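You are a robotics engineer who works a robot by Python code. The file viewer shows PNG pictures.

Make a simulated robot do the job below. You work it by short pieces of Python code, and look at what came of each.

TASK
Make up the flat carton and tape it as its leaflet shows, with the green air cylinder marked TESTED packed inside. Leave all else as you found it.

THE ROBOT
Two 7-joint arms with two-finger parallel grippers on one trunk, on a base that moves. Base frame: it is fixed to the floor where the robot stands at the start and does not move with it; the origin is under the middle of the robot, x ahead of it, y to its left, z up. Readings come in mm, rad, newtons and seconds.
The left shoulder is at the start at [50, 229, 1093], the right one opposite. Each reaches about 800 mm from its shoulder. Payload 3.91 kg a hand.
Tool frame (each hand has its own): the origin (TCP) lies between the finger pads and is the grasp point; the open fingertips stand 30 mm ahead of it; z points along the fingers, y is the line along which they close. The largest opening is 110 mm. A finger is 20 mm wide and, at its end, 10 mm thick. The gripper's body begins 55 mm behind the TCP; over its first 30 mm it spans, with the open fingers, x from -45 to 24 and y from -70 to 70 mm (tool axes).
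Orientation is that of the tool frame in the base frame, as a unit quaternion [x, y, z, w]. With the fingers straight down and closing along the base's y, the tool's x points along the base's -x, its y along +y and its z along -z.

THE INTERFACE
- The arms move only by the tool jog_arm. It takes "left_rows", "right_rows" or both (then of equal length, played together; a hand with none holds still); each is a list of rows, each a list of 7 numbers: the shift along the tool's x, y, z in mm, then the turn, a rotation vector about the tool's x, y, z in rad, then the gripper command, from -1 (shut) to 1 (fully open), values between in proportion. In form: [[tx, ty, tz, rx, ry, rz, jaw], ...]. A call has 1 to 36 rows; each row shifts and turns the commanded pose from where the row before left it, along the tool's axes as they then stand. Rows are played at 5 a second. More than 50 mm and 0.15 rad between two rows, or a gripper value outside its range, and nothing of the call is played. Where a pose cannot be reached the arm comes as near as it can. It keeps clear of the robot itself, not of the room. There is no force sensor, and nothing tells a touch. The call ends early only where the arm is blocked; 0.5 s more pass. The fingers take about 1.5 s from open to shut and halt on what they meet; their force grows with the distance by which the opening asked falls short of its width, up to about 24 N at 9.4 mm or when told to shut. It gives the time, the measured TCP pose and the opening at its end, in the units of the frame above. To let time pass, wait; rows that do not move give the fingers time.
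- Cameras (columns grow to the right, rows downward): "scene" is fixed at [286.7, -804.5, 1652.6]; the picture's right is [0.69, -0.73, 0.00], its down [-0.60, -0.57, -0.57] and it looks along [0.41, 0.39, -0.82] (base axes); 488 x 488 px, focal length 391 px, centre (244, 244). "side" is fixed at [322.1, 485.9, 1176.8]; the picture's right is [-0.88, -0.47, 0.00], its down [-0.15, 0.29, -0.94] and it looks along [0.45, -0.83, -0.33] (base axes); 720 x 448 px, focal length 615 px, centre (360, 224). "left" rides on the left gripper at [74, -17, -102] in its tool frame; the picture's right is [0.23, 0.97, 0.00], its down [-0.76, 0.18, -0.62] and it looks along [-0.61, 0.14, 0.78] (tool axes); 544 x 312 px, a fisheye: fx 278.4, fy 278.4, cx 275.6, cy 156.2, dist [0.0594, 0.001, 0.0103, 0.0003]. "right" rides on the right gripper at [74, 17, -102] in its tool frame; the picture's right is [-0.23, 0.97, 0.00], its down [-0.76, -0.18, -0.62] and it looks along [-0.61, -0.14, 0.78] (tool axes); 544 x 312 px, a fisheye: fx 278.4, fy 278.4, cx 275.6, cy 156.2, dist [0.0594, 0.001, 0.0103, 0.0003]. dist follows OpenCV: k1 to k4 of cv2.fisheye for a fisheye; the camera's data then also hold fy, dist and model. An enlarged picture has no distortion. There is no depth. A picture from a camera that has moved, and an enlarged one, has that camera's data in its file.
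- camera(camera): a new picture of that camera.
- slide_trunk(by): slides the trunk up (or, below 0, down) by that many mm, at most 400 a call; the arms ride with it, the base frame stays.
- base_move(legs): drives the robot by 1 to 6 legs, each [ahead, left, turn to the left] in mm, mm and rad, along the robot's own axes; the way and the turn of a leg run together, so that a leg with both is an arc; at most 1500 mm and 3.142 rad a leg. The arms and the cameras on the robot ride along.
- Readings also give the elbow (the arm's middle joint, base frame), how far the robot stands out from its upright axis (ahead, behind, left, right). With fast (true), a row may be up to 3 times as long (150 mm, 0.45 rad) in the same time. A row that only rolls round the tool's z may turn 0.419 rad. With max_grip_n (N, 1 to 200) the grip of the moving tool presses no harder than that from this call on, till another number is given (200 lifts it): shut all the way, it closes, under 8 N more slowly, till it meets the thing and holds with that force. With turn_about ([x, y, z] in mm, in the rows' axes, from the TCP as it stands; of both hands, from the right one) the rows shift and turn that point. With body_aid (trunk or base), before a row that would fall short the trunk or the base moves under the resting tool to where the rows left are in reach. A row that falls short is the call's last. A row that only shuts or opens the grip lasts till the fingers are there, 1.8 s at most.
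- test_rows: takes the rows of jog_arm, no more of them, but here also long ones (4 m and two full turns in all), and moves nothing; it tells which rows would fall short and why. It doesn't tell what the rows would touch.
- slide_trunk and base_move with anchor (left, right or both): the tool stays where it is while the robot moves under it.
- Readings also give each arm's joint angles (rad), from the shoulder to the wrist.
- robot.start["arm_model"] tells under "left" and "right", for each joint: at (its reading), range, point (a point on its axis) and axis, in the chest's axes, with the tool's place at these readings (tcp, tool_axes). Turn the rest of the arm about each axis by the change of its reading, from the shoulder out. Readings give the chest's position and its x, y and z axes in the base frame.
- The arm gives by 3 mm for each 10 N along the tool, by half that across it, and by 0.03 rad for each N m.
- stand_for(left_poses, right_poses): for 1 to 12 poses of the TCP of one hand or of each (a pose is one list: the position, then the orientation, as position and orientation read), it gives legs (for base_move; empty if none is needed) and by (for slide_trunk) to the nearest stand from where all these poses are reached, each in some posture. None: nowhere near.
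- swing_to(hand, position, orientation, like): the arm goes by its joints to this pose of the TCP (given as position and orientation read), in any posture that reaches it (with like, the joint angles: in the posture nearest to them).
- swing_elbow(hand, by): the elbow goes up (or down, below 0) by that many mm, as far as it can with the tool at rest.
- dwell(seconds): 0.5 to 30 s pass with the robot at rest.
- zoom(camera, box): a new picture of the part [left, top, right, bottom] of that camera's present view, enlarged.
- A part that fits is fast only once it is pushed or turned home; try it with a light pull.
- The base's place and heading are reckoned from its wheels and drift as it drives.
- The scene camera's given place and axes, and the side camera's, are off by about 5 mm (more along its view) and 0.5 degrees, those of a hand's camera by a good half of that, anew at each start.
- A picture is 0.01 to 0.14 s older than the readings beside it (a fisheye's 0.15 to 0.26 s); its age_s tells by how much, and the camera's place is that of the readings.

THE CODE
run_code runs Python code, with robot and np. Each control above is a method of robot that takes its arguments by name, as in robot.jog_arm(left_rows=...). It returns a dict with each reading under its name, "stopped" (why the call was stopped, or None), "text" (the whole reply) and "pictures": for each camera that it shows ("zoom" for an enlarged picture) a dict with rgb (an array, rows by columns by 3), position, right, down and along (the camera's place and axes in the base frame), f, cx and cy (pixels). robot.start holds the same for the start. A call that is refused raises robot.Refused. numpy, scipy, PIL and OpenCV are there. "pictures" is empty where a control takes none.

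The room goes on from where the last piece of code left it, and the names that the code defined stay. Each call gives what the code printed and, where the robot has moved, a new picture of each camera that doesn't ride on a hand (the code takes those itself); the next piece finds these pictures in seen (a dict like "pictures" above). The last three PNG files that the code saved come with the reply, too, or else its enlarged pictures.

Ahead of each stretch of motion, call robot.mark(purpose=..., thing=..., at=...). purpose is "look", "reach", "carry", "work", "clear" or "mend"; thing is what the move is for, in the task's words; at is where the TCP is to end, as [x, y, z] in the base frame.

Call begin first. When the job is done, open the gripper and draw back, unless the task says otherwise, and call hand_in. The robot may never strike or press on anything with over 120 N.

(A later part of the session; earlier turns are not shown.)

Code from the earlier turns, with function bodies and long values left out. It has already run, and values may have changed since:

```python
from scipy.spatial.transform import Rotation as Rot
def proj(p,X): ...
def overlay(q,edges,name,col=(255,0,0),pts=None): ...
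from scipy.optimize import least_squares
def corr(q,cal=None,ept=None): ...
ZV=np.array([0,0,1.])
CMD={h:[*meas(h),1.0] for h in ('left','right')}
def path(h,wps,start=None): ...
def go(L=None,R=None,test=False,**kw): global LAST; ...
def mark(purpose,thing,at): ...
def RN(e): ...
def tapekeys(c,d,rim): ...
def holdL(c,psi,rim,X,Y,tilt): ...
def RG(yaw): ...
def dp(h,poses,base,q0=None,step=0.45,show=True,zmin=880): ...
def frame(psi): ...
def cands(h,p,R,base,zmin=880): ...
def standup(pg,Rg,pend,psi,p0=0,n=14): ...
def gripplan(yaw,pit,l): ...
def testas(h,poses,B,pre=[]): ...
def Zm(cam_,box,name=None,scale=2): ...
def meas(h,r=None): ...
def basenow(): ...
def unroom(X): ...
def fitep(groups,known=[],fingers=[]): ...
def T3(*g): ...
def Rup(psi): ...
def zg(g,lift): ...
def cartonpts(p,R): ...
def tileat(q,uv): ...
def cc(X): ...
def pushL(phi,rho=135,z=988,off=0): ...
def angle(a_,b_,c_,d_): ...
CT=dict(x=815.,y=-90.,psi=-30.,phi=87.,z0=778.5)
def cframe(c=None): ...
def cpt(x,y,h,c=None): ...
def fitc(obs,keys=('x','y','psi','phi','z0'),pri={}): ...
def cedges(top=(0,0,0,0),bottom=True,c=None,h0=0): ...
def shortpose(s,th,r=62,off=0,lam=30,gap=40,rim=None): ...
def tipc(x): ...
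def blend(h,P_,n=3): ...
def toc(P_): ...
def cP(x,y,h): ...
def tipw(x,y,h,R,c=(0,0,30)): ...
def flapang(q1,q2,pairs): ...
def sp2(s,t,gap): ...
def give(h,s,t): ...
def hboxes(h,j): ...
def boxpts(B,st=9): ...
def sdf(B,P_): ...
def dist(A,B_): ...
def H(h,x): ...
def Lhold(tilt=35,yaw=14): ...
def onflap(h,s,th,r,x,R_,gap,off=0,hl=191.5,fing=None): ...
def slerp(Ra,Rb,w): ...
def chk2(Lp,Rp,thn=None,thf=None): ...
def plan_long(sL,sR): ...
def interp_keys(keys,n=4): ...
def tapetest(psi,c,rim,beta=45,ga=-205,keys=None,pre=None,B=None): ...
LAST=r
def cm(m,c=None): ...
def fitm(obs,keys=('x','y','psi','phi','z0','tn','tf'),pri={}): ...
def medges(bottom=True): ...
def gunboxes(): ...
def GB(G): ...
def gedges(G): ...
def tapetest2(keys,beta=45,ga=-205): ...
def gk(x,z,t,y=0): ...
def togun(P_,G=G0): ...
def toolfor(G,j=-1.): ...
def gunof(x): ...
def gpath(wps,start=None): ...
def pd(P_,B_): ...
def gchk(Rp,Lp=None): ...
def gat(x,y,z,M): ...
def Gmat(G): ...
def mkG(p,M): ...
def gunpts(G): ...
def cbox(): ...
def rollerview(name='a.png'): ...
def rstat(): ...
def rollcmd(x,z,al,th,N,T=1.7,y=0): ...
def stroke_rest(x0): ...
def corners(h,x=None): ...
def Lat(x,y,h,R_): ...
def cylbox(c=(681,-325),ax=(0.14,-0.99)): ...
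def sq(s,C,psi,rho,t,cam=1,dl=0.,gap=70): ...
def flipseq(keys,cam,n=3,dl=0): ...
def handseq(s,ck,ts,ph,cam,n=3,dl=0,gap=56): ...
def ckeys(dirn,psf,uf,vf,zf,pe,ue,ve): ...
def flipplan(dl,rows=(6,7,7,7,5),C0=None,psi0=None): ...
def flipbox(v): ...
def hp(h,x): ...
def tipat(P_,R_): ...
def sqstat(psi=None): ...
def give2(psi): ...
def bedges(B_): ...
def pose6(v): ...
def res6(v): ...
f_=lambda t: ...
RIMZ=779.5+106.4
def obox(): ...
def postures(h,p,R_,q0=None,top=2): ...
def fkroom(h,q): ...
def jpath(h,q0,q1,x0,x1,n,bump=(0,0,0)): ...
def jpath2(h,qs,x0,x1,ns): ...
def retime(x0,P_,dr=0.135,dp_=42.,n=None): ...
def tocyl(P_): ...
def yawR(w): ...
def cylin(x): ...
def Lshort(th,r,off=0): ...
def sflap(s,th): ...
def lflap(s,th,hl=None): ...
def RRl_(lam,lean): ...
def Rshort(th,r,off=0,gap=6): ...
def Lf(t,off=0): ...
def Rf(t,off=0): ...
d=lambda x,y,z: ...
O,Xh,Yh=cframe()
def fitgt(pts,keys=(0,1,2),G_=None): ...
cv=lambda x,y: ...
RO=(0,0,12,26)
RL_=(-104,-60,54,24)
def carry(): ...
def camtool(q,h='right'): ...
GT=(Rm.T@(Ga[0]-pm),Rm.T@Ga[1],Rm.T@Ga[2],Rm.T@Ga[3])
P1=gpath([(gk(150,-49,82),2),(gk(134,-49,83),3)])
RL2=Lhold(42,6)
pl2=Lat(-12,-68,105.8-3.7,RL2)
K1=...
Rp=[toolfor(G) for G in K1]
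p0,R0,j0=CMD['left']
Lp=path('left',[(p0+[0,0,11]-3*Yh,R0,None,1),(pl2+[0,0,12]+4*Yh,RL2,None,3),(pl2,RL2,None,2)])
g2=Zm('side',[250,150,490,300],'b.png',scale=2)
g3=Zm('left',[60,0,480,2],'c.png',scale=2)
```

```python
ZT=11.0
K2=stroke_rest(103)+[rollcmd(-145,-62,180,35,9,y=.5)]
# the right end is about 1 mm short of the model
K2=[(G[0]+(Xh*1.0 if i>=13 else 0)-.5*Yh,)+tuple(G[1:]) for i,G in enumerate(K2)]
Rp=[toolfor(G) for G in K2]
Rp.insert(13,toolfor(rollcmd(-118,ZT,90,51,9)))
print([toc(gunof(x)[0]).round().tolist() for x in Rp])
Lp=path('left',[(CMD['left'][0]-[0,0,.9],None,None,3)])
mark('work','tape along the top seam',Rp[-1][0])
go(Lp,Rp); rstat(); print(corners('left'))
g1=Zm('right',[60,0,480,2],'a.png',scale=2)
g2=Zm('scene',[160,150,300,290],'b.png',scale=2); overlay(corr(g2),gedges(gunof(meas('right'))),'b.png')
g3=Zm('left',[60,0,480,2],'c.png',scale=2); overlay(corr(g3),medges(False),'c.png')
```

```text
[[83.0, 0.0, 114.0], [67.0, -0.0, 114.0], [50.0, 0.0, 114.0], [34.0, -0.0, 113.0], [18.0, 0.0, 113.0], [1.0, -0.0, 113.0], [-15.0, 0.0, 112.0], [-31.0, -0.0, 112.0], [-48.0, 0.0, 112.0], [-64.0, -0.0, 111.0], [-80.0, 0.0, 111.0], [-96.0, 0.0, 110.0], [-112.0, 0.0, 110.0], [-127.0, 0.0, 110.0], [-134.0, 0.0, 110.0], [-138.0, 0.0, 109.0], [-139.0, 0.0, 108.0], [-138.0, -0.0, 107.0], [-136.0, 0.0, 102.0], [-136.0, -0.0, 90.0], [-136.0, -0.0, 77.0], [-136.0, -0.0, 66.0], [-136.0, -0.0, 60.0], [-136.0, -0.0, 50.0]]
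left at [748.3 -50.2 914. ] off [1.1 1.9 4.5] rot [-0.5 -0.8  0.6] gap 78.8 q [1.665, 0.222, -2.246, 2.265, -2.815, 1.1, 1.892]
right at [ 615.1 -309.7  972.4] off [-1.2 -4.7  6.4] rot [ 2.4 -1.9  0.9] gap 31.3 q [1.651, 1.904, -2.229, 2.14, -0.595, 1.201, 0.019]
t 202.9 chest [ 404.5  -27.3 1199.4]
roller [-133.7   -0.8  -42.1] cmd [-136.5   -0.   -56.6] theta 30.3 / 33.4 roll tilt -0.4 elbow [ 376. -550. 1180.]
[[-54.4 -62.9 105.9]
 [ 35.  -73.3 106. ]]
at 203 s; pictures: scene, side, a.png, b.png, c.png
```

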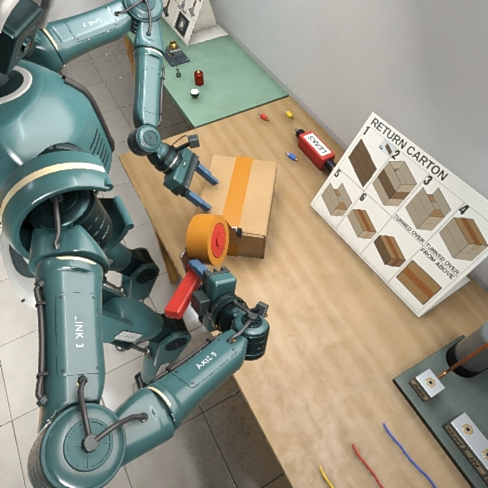

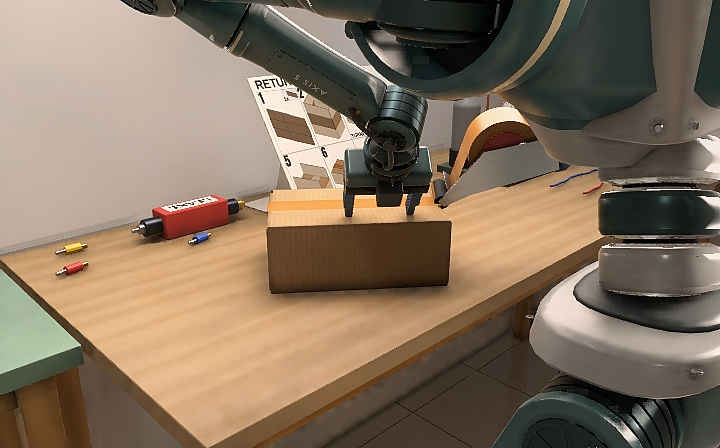

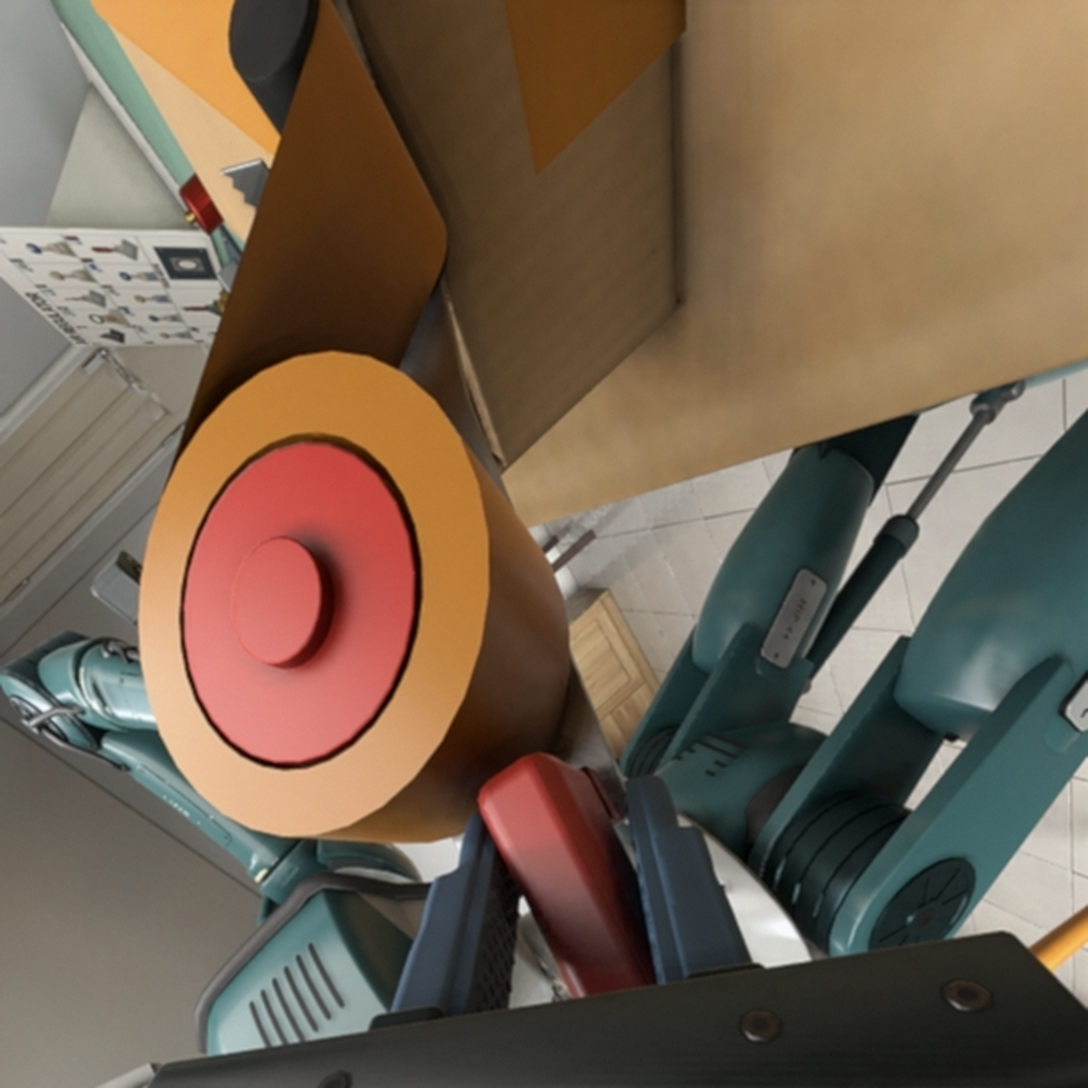

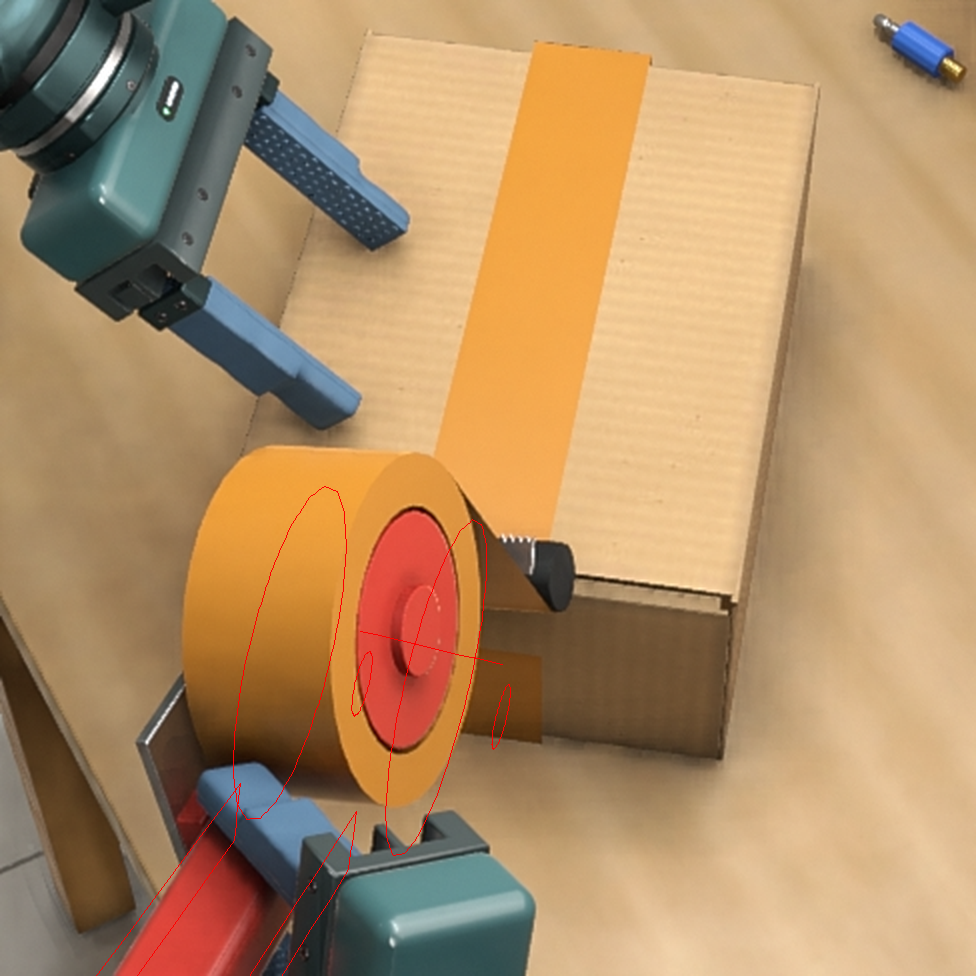

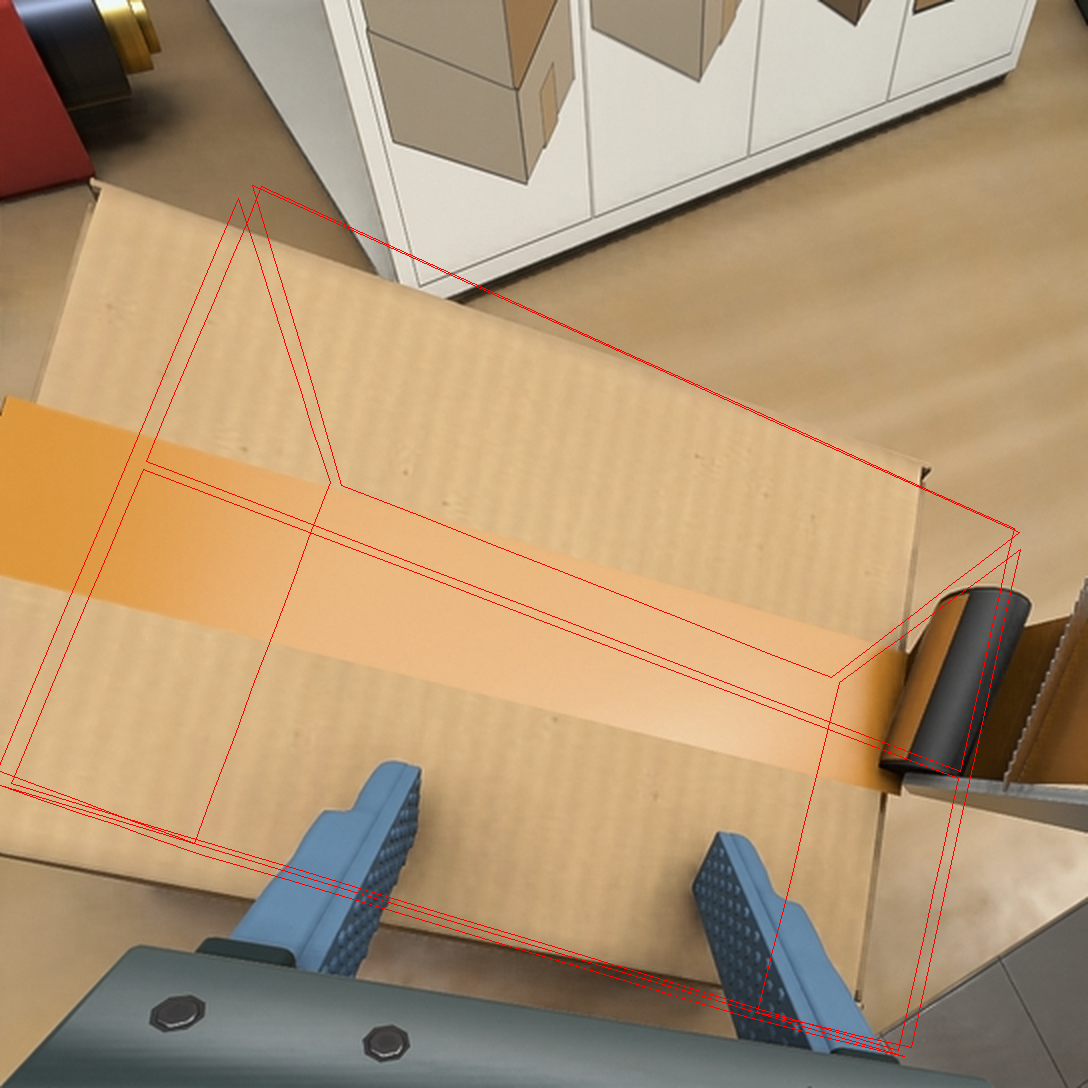

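```python
print(LAST['text'])
h1=Zm('side',[400,130,560,230],'a.png',scale=2)
h2=Zm('left',[330,60,544,274],'b.png',scale=2)
h3=Zm('right',[100,0,330,2],'c.png',scale=2)
```

```text
clock: 202.9
left_position: [699.2, -266.5, 914.0]
left_orientation: [0.823, -0.434, 0.324, 0.17]
left_finger_gap: 78.8
left_joint angles: [1.665, 0.222, -2.246, 2.265, -2.815, 1.1, 1.892]
left_elbow: [802.2, 21.2, 1218.0]
right_position: [495.0, -474.7, 972.4]
right_orientation: [0.786, -0.245, -0.053, -0.566]
right_finger_gap: 31.3
right_joint angles: [1.651, 1.904, -2.229, 2.14, -0.595, 1.201, 0.019]
right_elbow: [197.3, -636.6, 1179.8]
left joints allow a turn about the tool's z of: [5.411, -1.92]
right joints allow a turn about the tool's z of: [3.142, -3.491]
trunk travel left (down, up): [-419.0, 84.0]
robot x, y, heading: [380.2, -146.3, -0.29]
stands out: [416.0, 295.0, 353.0, 590.0]
chest position: [378.5, -145.4, 1199.4]
chest axes: [[0.9567, -0.2912, 0.0018], [0.2912, 0.9567, 0.0001], [-0.0018, 0.0005, 1.0]]
at 203 s; pictures: a.png, b.png, c.png
```

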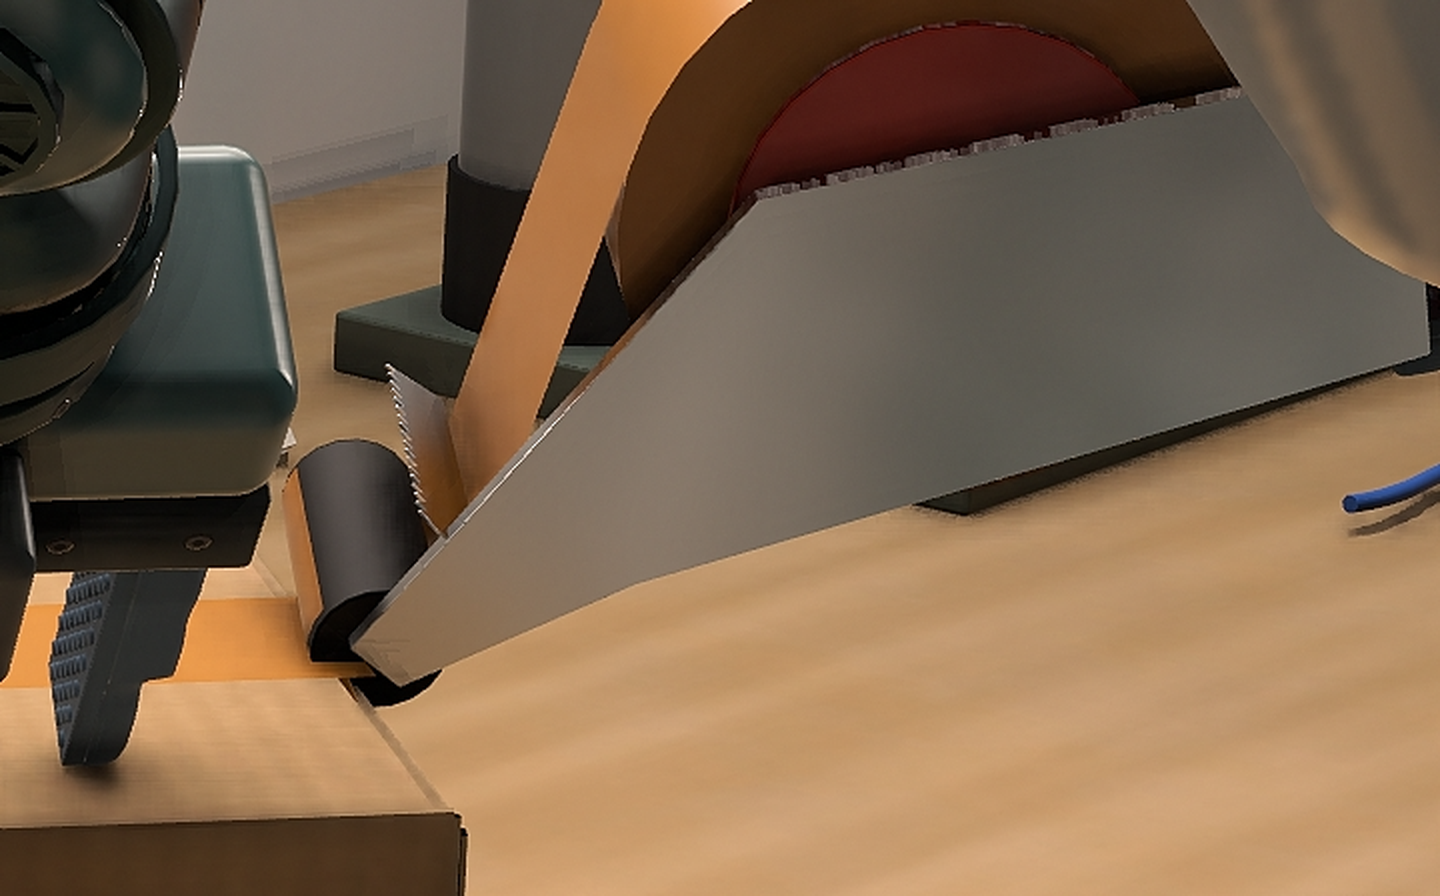

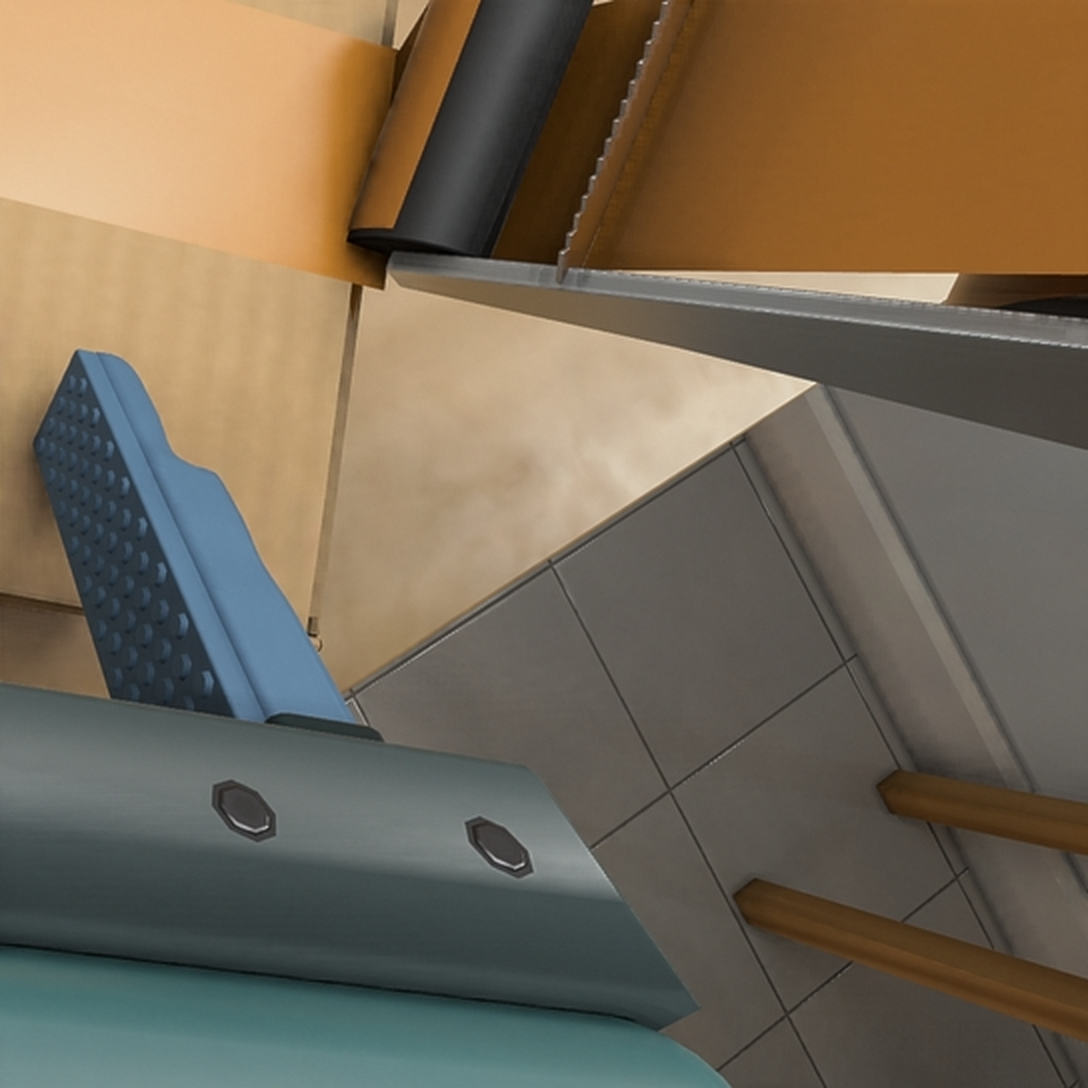

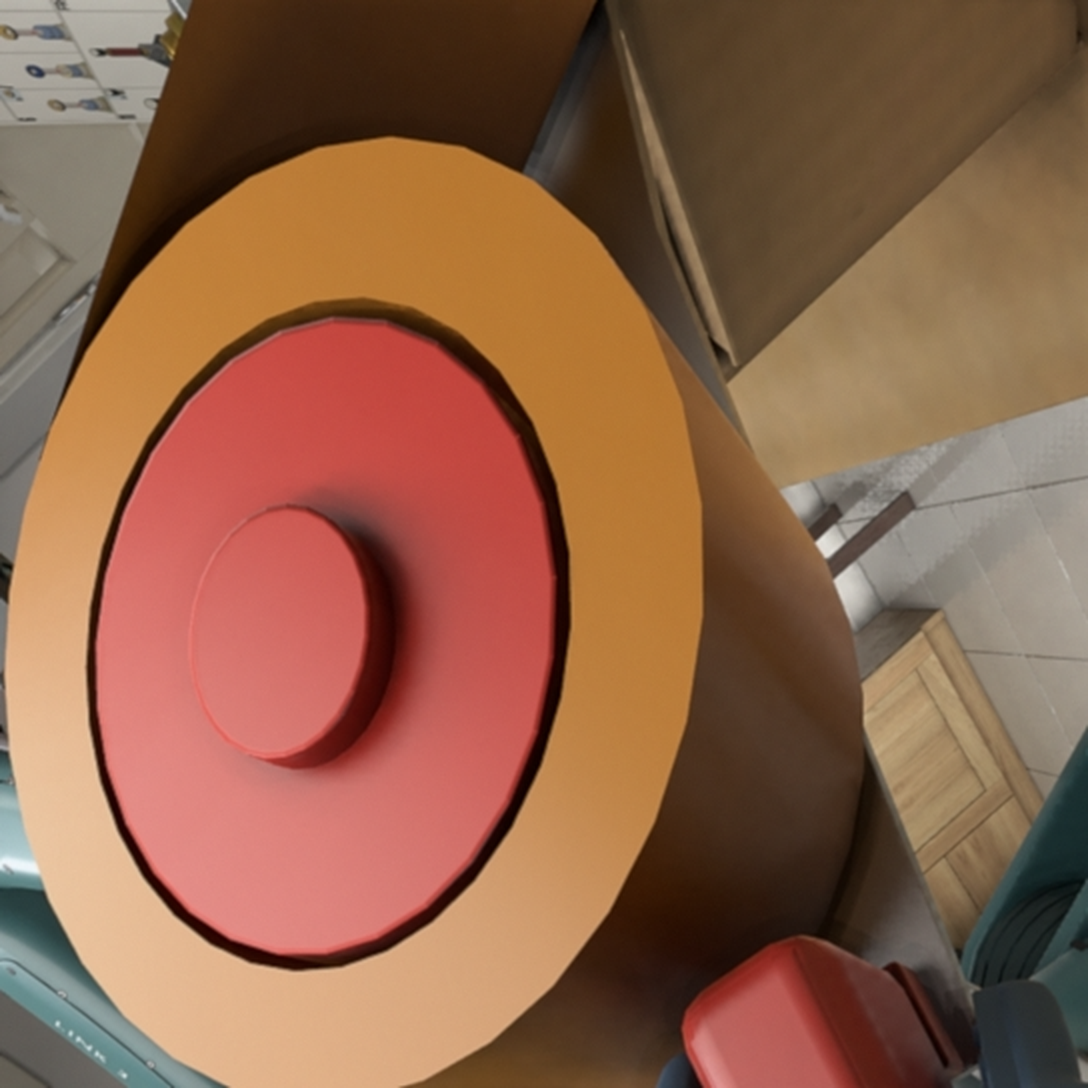

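```python
CT_before=dict(CT)
h4=Zm('side',[250,150,490,300],'a.png',scale=2)
obs=[(g2,(819,85),(129.5,92,104.2)),(g2,(369,32),(129.5,-92,104.2)),(g2,(737,598),(-129.5,92,104.2)),(g2,(722,758),(-131,91,2)),
(g3,(92,178),(129.5,92,104.2)),(g3,(930,468),(-129.5,92,104.2)),(g3,(862,1003),(-129.5,-92,104.2)),(g1,(682,303),(-131,-91,2)),(g1,(505,468),(-131,-91,102))]
fitm(obs,keys=('x','y','psi')); O,Xh,Yh=cframe()
def fitg6(pts,G_,v0=np.zeros(6),w=.03):
    t=np.linspace(0,2*np.pi,181); M=np.stack(G_[1:],1); piv=G_[0]+M@np.array([-200,-37,0.])
    qs={id(q):corr(q) for q,_,_ in pts}
    def mk(v):
        Rr=Rot.from_rotvec(M@np.radians(v[3:])).as_matrix(); M2=Rr@M; return (piv+Rr@(G_[0]-piv)+M@v[:3],M2[:,0],M2[:,1],M2[:,2])
    def res(v):
        c,a_,n_,s_=mk(v); r=[]
        for q,uv,m in pts:
            qq=qs[id(q)]; uv=np.array(uv,float)
            if len(m)==3:
                X=unroom(c+m[0]*a_+m[1]*n_+m[2]*s_); r+=list((proj(qq,X)[0]-uv)*np.linalg.norm(X-qq['position'])/qq['f']); continue
            ca,cn,r_,s0=m; P_=c+np.outer(ca+r_*np.cos(t),a_)+np.outer(cn+r_*np.sin(t),n_)+s0*s_
            Pb=np.array([unroom(p) for p in P_]); U=proj(qq,Pb); A=U[:-1]; B=U[1:]-A
            k=np.clip(((uv-A)*B).sum(1)/(B*B).sum(1),0,1); C=A+k[:,None]*B; d=np.linalg.norm(C-uv,axis=1); i=d.argmin(); cen=U.mean(0)
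            r.append(d[i]*np.sign(np.linalg.norm(uv-cen)-np.linalg.norm(C[i]-cen))*np.linalg.norm(Pb[i]-qq['position'])/qq['f'])
        return np.r_[r,v*w]
    s=least_squares(res,np.array(v0,float),loss='soft_l1',f_scale=1.5); print('shift a,n,s / turn a,n,s',s.x.round(1),'res',s.fun.round(1)); return mk(s.x)
RN_=(0,0,12,-26); RLn=(-104,-60,54,-24)
pts=[(g1,p,RL_) for p in((340,351),(140,600),(300,836),(490,560),(440,405),(440,740))]+[(g1,p,RO) for p in((230,45),(262,83),(308,30))]+\
 [(g2,p,RL_) for p in((418,453),(328,650),(392,806),(481,610))]+[(g2,p,RO) for p in((565,543),(575,570),(556,611))]+[(g2,p,RLn) for p in((183,640),(270,446))]+\
 [(h1,p,RN_) for p in((372,590),(310,655),(385,706),(440,672))]+[(h1,(389,365),(-12,-26.5,26)),(g3,(1007,780),(-12,-26.5,-26))]
Gm=gunof(meas('right'))
for v0 in([0,0,0,-20,0,-12],[0,0,0,20,0,12],[0,0,0,20,0,-12],[0,0,0,-20,0,12]): Gf=fitg6(pts,Gm,v0)
```

```text
{'x': 828.9, 'y': -76.1, 'psi': -38.3, 'phi': 90.0, 'z0': 779.3, 'tn': 90.0, 'tf': 90.0, 'hr': 104.2} res [ 3.7  1.1  4.   0.   1.8  3.3  0.8  2.9 -2.8  4.  -1.5 -0.8 -0.4  2.8  1.  -0.2 -1.3  1.8]
shift a,n,s / turn a,n,s [ -3.8   4.8  -6.4 -14.3   5.7  16.2] res [-0.  -0.7 -1.4 -0.8 -0.5 -1.3 -0.2 -0.1  0.9 -0.9  1.2 -0.   0.2 -0.   0.5  0.   0.  -0.7  0.3  0.6 -0.2 -0.6  0.3 -1.5 -1.9  2.8 -0.1  0.1 -0.2
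 -0.4  0.2  0.5]
shift a,n,s / turn a,n,s [ -3.8   4.8  -6.4 -14.3   5.7  16.2] res [-0.  -0.7 -1.4 -0.8 -0.5 -1.3 -0.2 -0.1  0.9 -0.9  1.2 -0.   0.2 -0.   0.5  0.   0.  -0.7  0.3  0.6 -0.2 -0.6  0.3 -1.5 -1.9  2.8 -0.1  0.1 -0.2
 -0.4  0.2  0.5]
shift a,n,s / turn a,n,s [ -3.8   4.8  -6.4 -14.3   5.7  16.2] res [-0.  -0.7 -1.4 -0.8 -0.5 -1.3 -0.2 -0.1  0.9 -0.9  1.2 -0.   0.2 -0.   0.5  0.   0.  -0.7  0.3  0.6 -0.2 -0.6  0.3 -1.5 -1.9  2.8 -0.1  0.1 -0.2
 -0.4  0.2  0.5]
shift a,n,s / turn a,n,s [ -3.8   4.8  -6.4 -14.3   5.7  16.2] res [-0.  -0.7 -1.4 -0.8 -0.5 -1.3 -0.2 -0.1  0.9 -0.9  1.2 -0.   0.2 -0.   0.5  0.   0.  -0.7  0.3  0.6 -0.2 -0.6  0.3 -1.5 -1.9  2.8 -0.1  0.1 -0.2
 -0.4  0.2  0.5]
at 203 s; pictures: a.png
```

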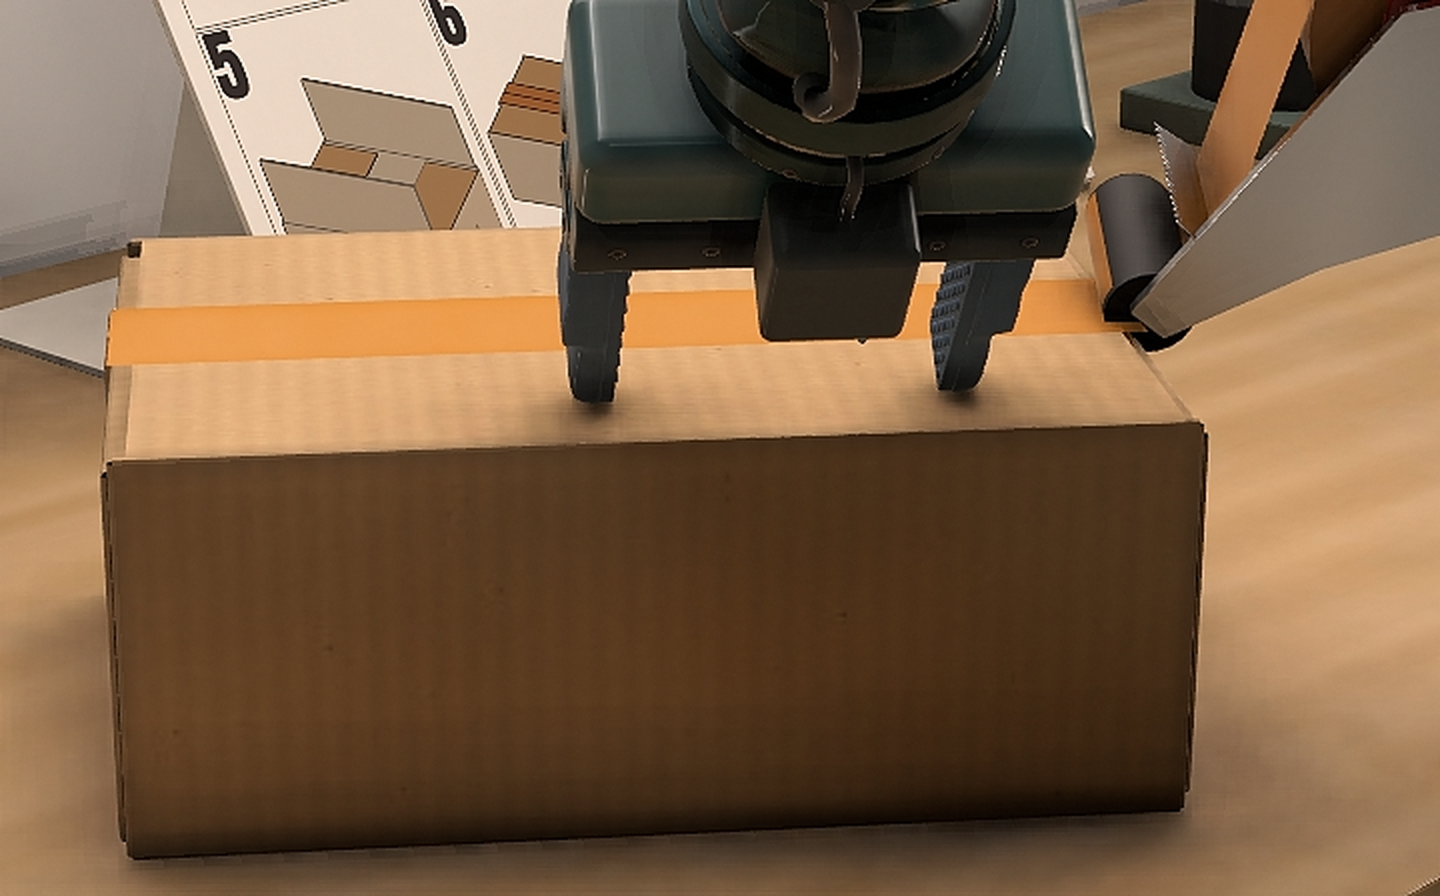

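```python
def gdesc(G,name=''):
    O,X,Y=cframe(); B=np.stack([X,Y,ZV],1); z0=np.array([0,0,RIMZ-CT['z0']])
    np.set_printoptions(precision=2,suppress=True)
    print(name,'roller',toc(G[0])-z0,'near end',toc(G[0]-26*G[3])-z0,'far end',toc(G[0]+26*G[3])-z0,'a',B.T@G[1],'s',B.T@G[3],'theta %.1f'%np.degrees(np.arctan2(-G[1][2],G[1]@X)))
    np.set_printoptions(precision=1,suppress=True)
gdesc(Gf,'actual'); gdesc(gunof(meas('right')),'seated/meas'); gdesc(gunof(CMD['right']),'seated/cmd')
pm,Rm=meas('right'); pc_,Rc_=CMD['right'][:2]
print('tool off',Rc_.T@(pm-pc_),'rot',np.degrees(Rot.from_matrix(Rc_.T@Rm).as_rotvec()))
print('gun in tool',Rm.T@(Gf[0]-pm),[Rm.T@v for v in Gf[1:]])
print(corners('left'))
for q,n in((g2,'a.png'),(g3,'b.png'),(h4,'c.png')): overlay(corr(q),gedges(Gf)+medges(False),n)
```

```text
actual roller [-136.75    4.7     7.29] near end [-134.3   -20.3     0.57] far end [-139.2    29.69   14.01] a [ 0.96  0.16 -0.23] s [-0.09  0.96  0.26] theta 13.7
seated/meas roller [-160.59  -13.59  -42.06] near end [-158.    -39.46  -41.89] far end [-163.18   12.28  -42.23] a [ 0.86  0.08 -0.5 ] s [-0.1   0.99 -0.01] theta 30.4
seated/cmd roller [-163.45  -13.09  -56.59] near end [-160.45  -38.92  -56.59] far end [-166.45   12.74  -56.59] a [ 0.83  0.1  -0.55] s [-0.12  0.99  0.  ] theta 33.5
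tool off [-3.2 -3.1 -6.7] rot [ 2.  -1.  -2.3]
gun in tool [145.9 -23.1 131.5] [array([ 0.7, -0.3,  0.6]), array([0.4, 0.9, 0. ]), array([ 0.6, -0.2, -0.8])]
[[-74.6 -66.1 105.9]
 [ 15.4 -66.1 106. ]]
at 203 s; pictures: a.png, b.png, c.png
```

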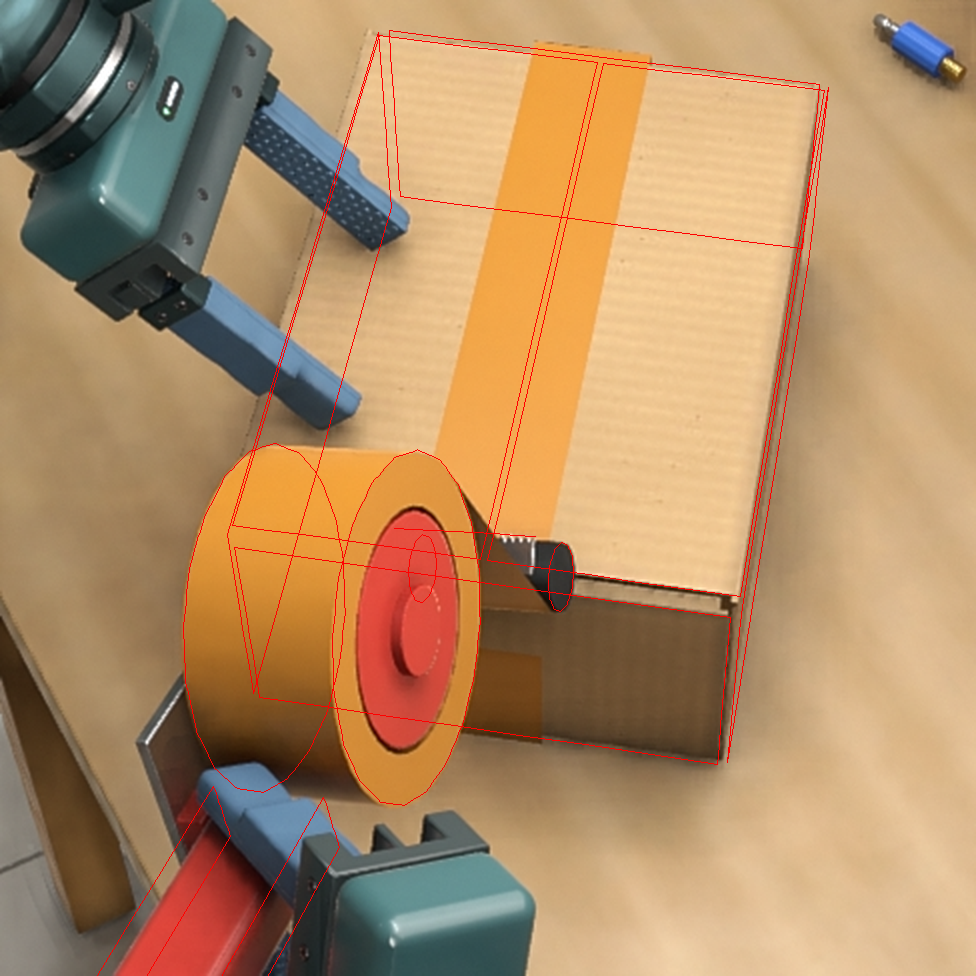

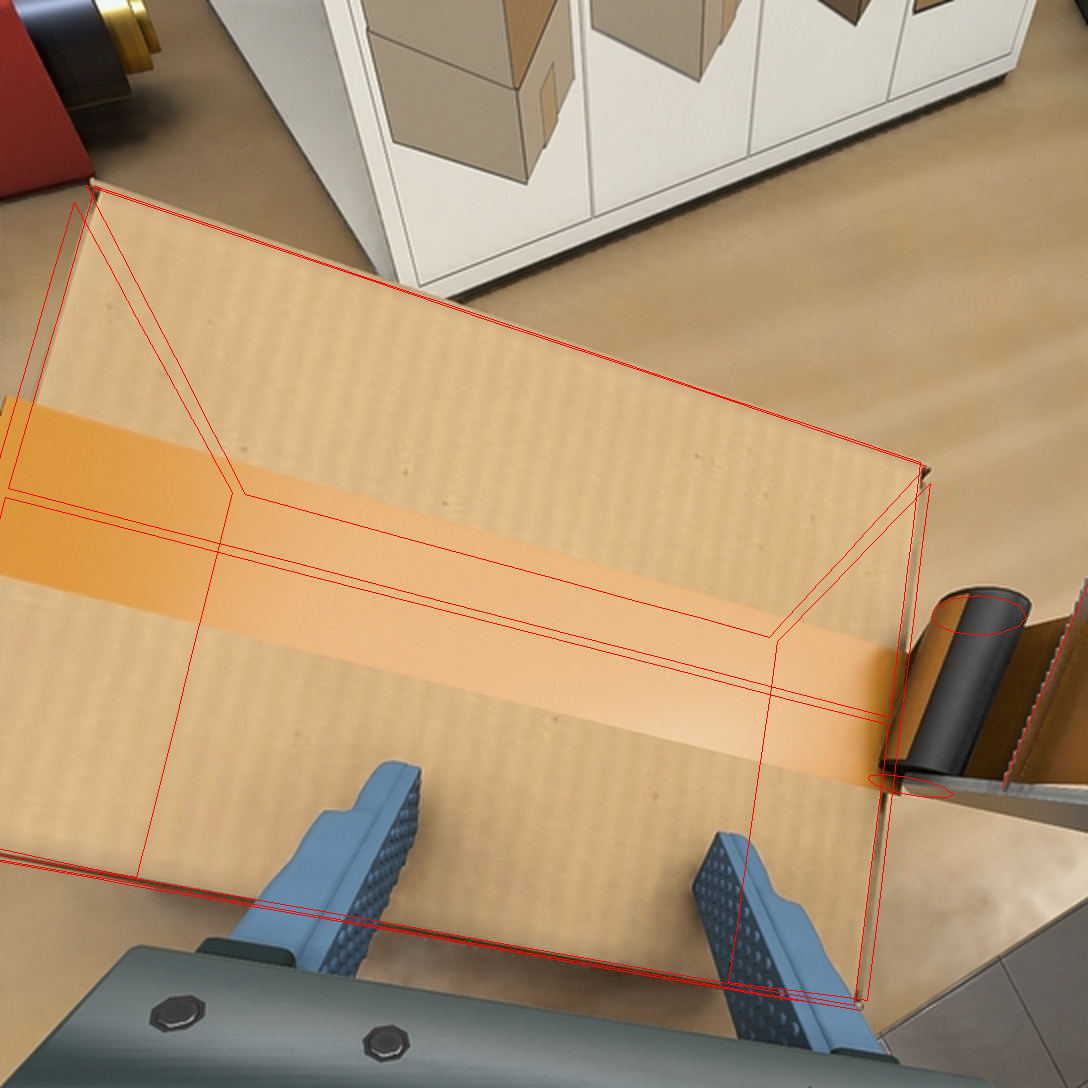

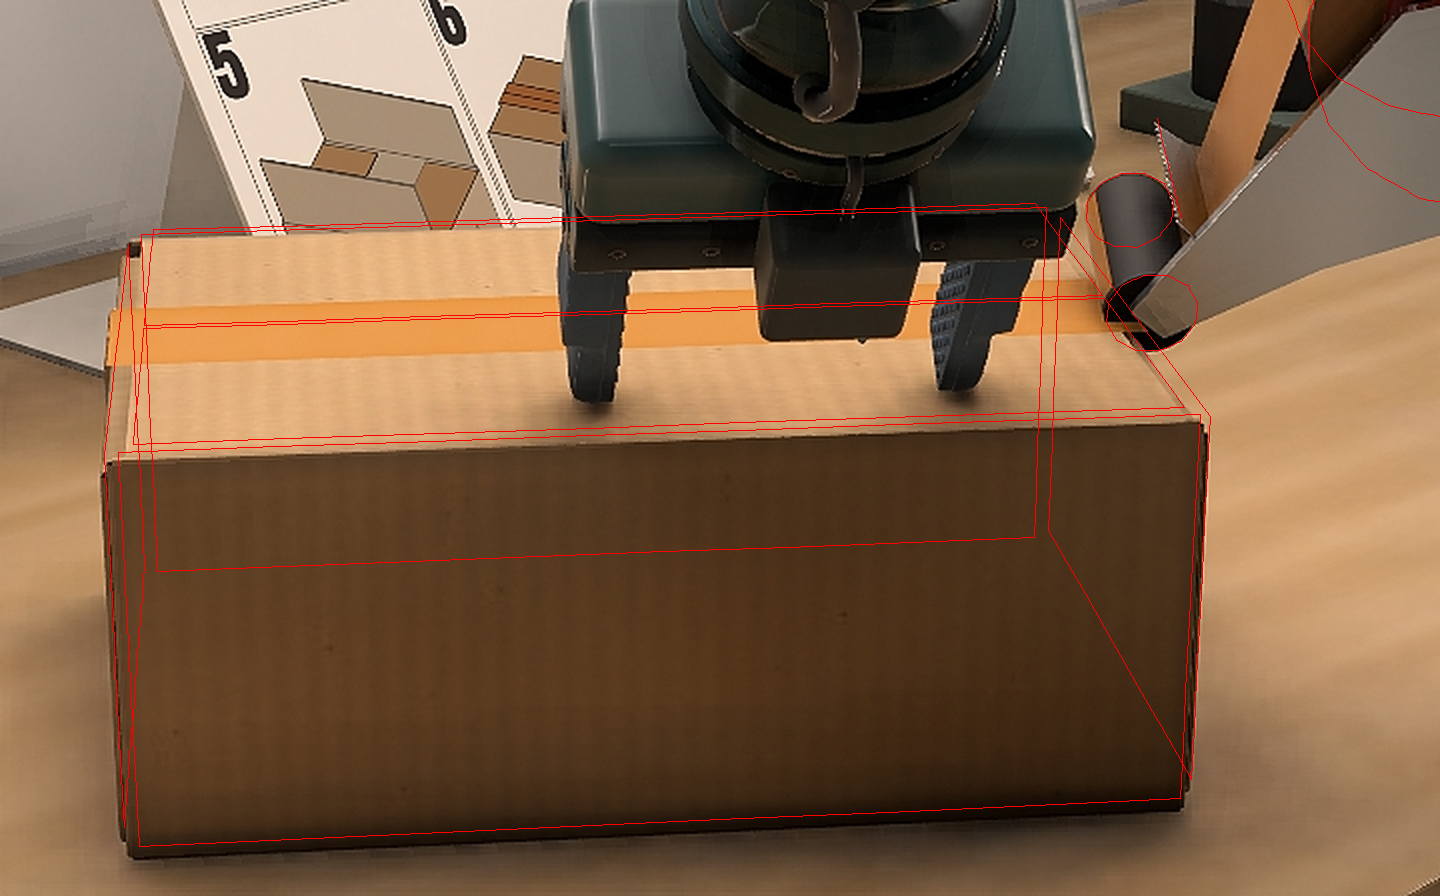

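```python
pm,Rm=meas('right'); pc_,Rc_=CMD['right'][:2]
rt0=Rm.T@(Gf[0]-pm); Mt0=Rm.T@Gmat(Gf)
rt1=GT[0]-2.5*GT[1]; Mt1=np.stack([GT[2],GT[1],GT[3]],1)
Gend=gk(-137.0,7.3,35,2.0)
def reseat(w,load):
    M=slerp(Gmat(Gf),Gmat(Gend),w); Mt=slerp(Mt0,Mt1,w); R_=M@Mt.T
    rt=(1-w)*rt0+w*rt1; rt*=((1-w)*np.linalg.norm(rt0)+w*np.linalg.norm(rt1))/np.linalg.norm(rt)
    p=(1-w)*Gf[0]+w*Gend[0]-R_@rt
    dR=Rot.from_matrix(Rc_@Rm.T).as_rotvec()
    return (p+load*(pc_-pm),Rot.from_rotvec(load*dR).as_matrix()@R_,-1.)
Rp=[reseat(w,l) for w,l in((.04,.6),(.14,.4),(.27,.3),(.4,.3),(.5,.3))]
for x in Rp+[reseat(1,.2)]: print(x[0],np.linalg.norm(x[0]-Gf[0]).round(1)); gdesc(gunof(x))
mark('mend','tape gun in the grip',reseat(1,.2)[0])
go(None,Rp)
gdesc(gunof(meas('right')),'seated/meas')
g1=Zm('right',[60,0,480,2],'a.png',scale=2)
h1=Zm('side',[400,130,560,230],'b.png',scale=2); overlay(corr(h1),gedges(Gf),'b.png')
g3=Zm('left',[60,0,480,2],'c.png',scale=2); overlay(corr(g3),medges(False),'c.png')
```

```text
[ 617.3 -306.8  971.3] 194.0
 roller [-161.77  -12.58  -48.68] near end [-159.02  -38.44  -48.63] far end [-164.52   13.27  -48.72] a [ 0.84  0.09 -0.54] s [-0.11  0.99 -0.  ] theta 32.5
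[ 621.  -307.6  979.3] 195.4
 roller [-159.76  -10.95  -40.46] near end [-157.33  -36.83  -40.43] far end [-162.19   14.94  -40.49] a [ 0.84  0.08 -0.53] s [-0.09  1.   -0.  ] theta 32.4
[ 626.3 -307.5  988.4] 196.3
 roller [-157.15   -8.78  -32.22] near end [-155.07  -34.7   -32.24] far end [-159.23   17.14  -32.21] a [ 0.84  0.07 -0.54] s [-0.08  1.    0.  ] theta 32.7
[ 632.  -306.5  996.7] 196.5
 roller [-154.35   -6.62  -25.61] near end [-152.59  -32.56  -25.67] far end [-156.1    19.32  -25.55] a [ 0.83  0.06 -0.55] s [-0.07  1.    0.  ] theta 33.3
[ 636.6 -305.6 1002.9] 196.6
 roller [-151.87   -5.    -20.66] near end [-150.37  -30.96  -20.74] far end [-153.37   20.95  -20.59] a [ 0.83  0.05 -0.56] s [-0.06  1.    0.  ] theta 33.8
[ 661.7 -298.9 1031.3] 197.9
 roller [-135.57    2.08    3.04] near end [-135.49  -23.92    3.04] far end [-135.65   28.08    3.05] a [ 0.81  0.   -0.58] s [-0.  1.  0.] theta 35.6
left at [748.3 -50.3 913.9] off [1.1 1.8 4.4] rot [-0.4 -0.8  0.7] gap 79.2 q [1.665, 0.216, -2.244, 2.269, -2.812, 1.105, 1.892]
right at [ 640.9 -308.6 1004.2] off [ 4.2 -3.   1.3] rot [-0.1  0.2  0.1] gap 21.9 q [1.662, 1.841, -2.086, 2.143, -0.597, 1.255, 0.197]
t 204.5 chest [ 405.7  -25.5 1199.3]
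seated/meas roller [-152.05   -0.44  -19.92] near end [-150.6   -26.39  -19.94] far end [-153.51   25.52  -19.9 ] a [ 0.83  0.05 -0.56] s [-0.06  1.    0.  ] theta 34.0
at 204 s; pictures: scene, side, a.png, b.png, c.png
```

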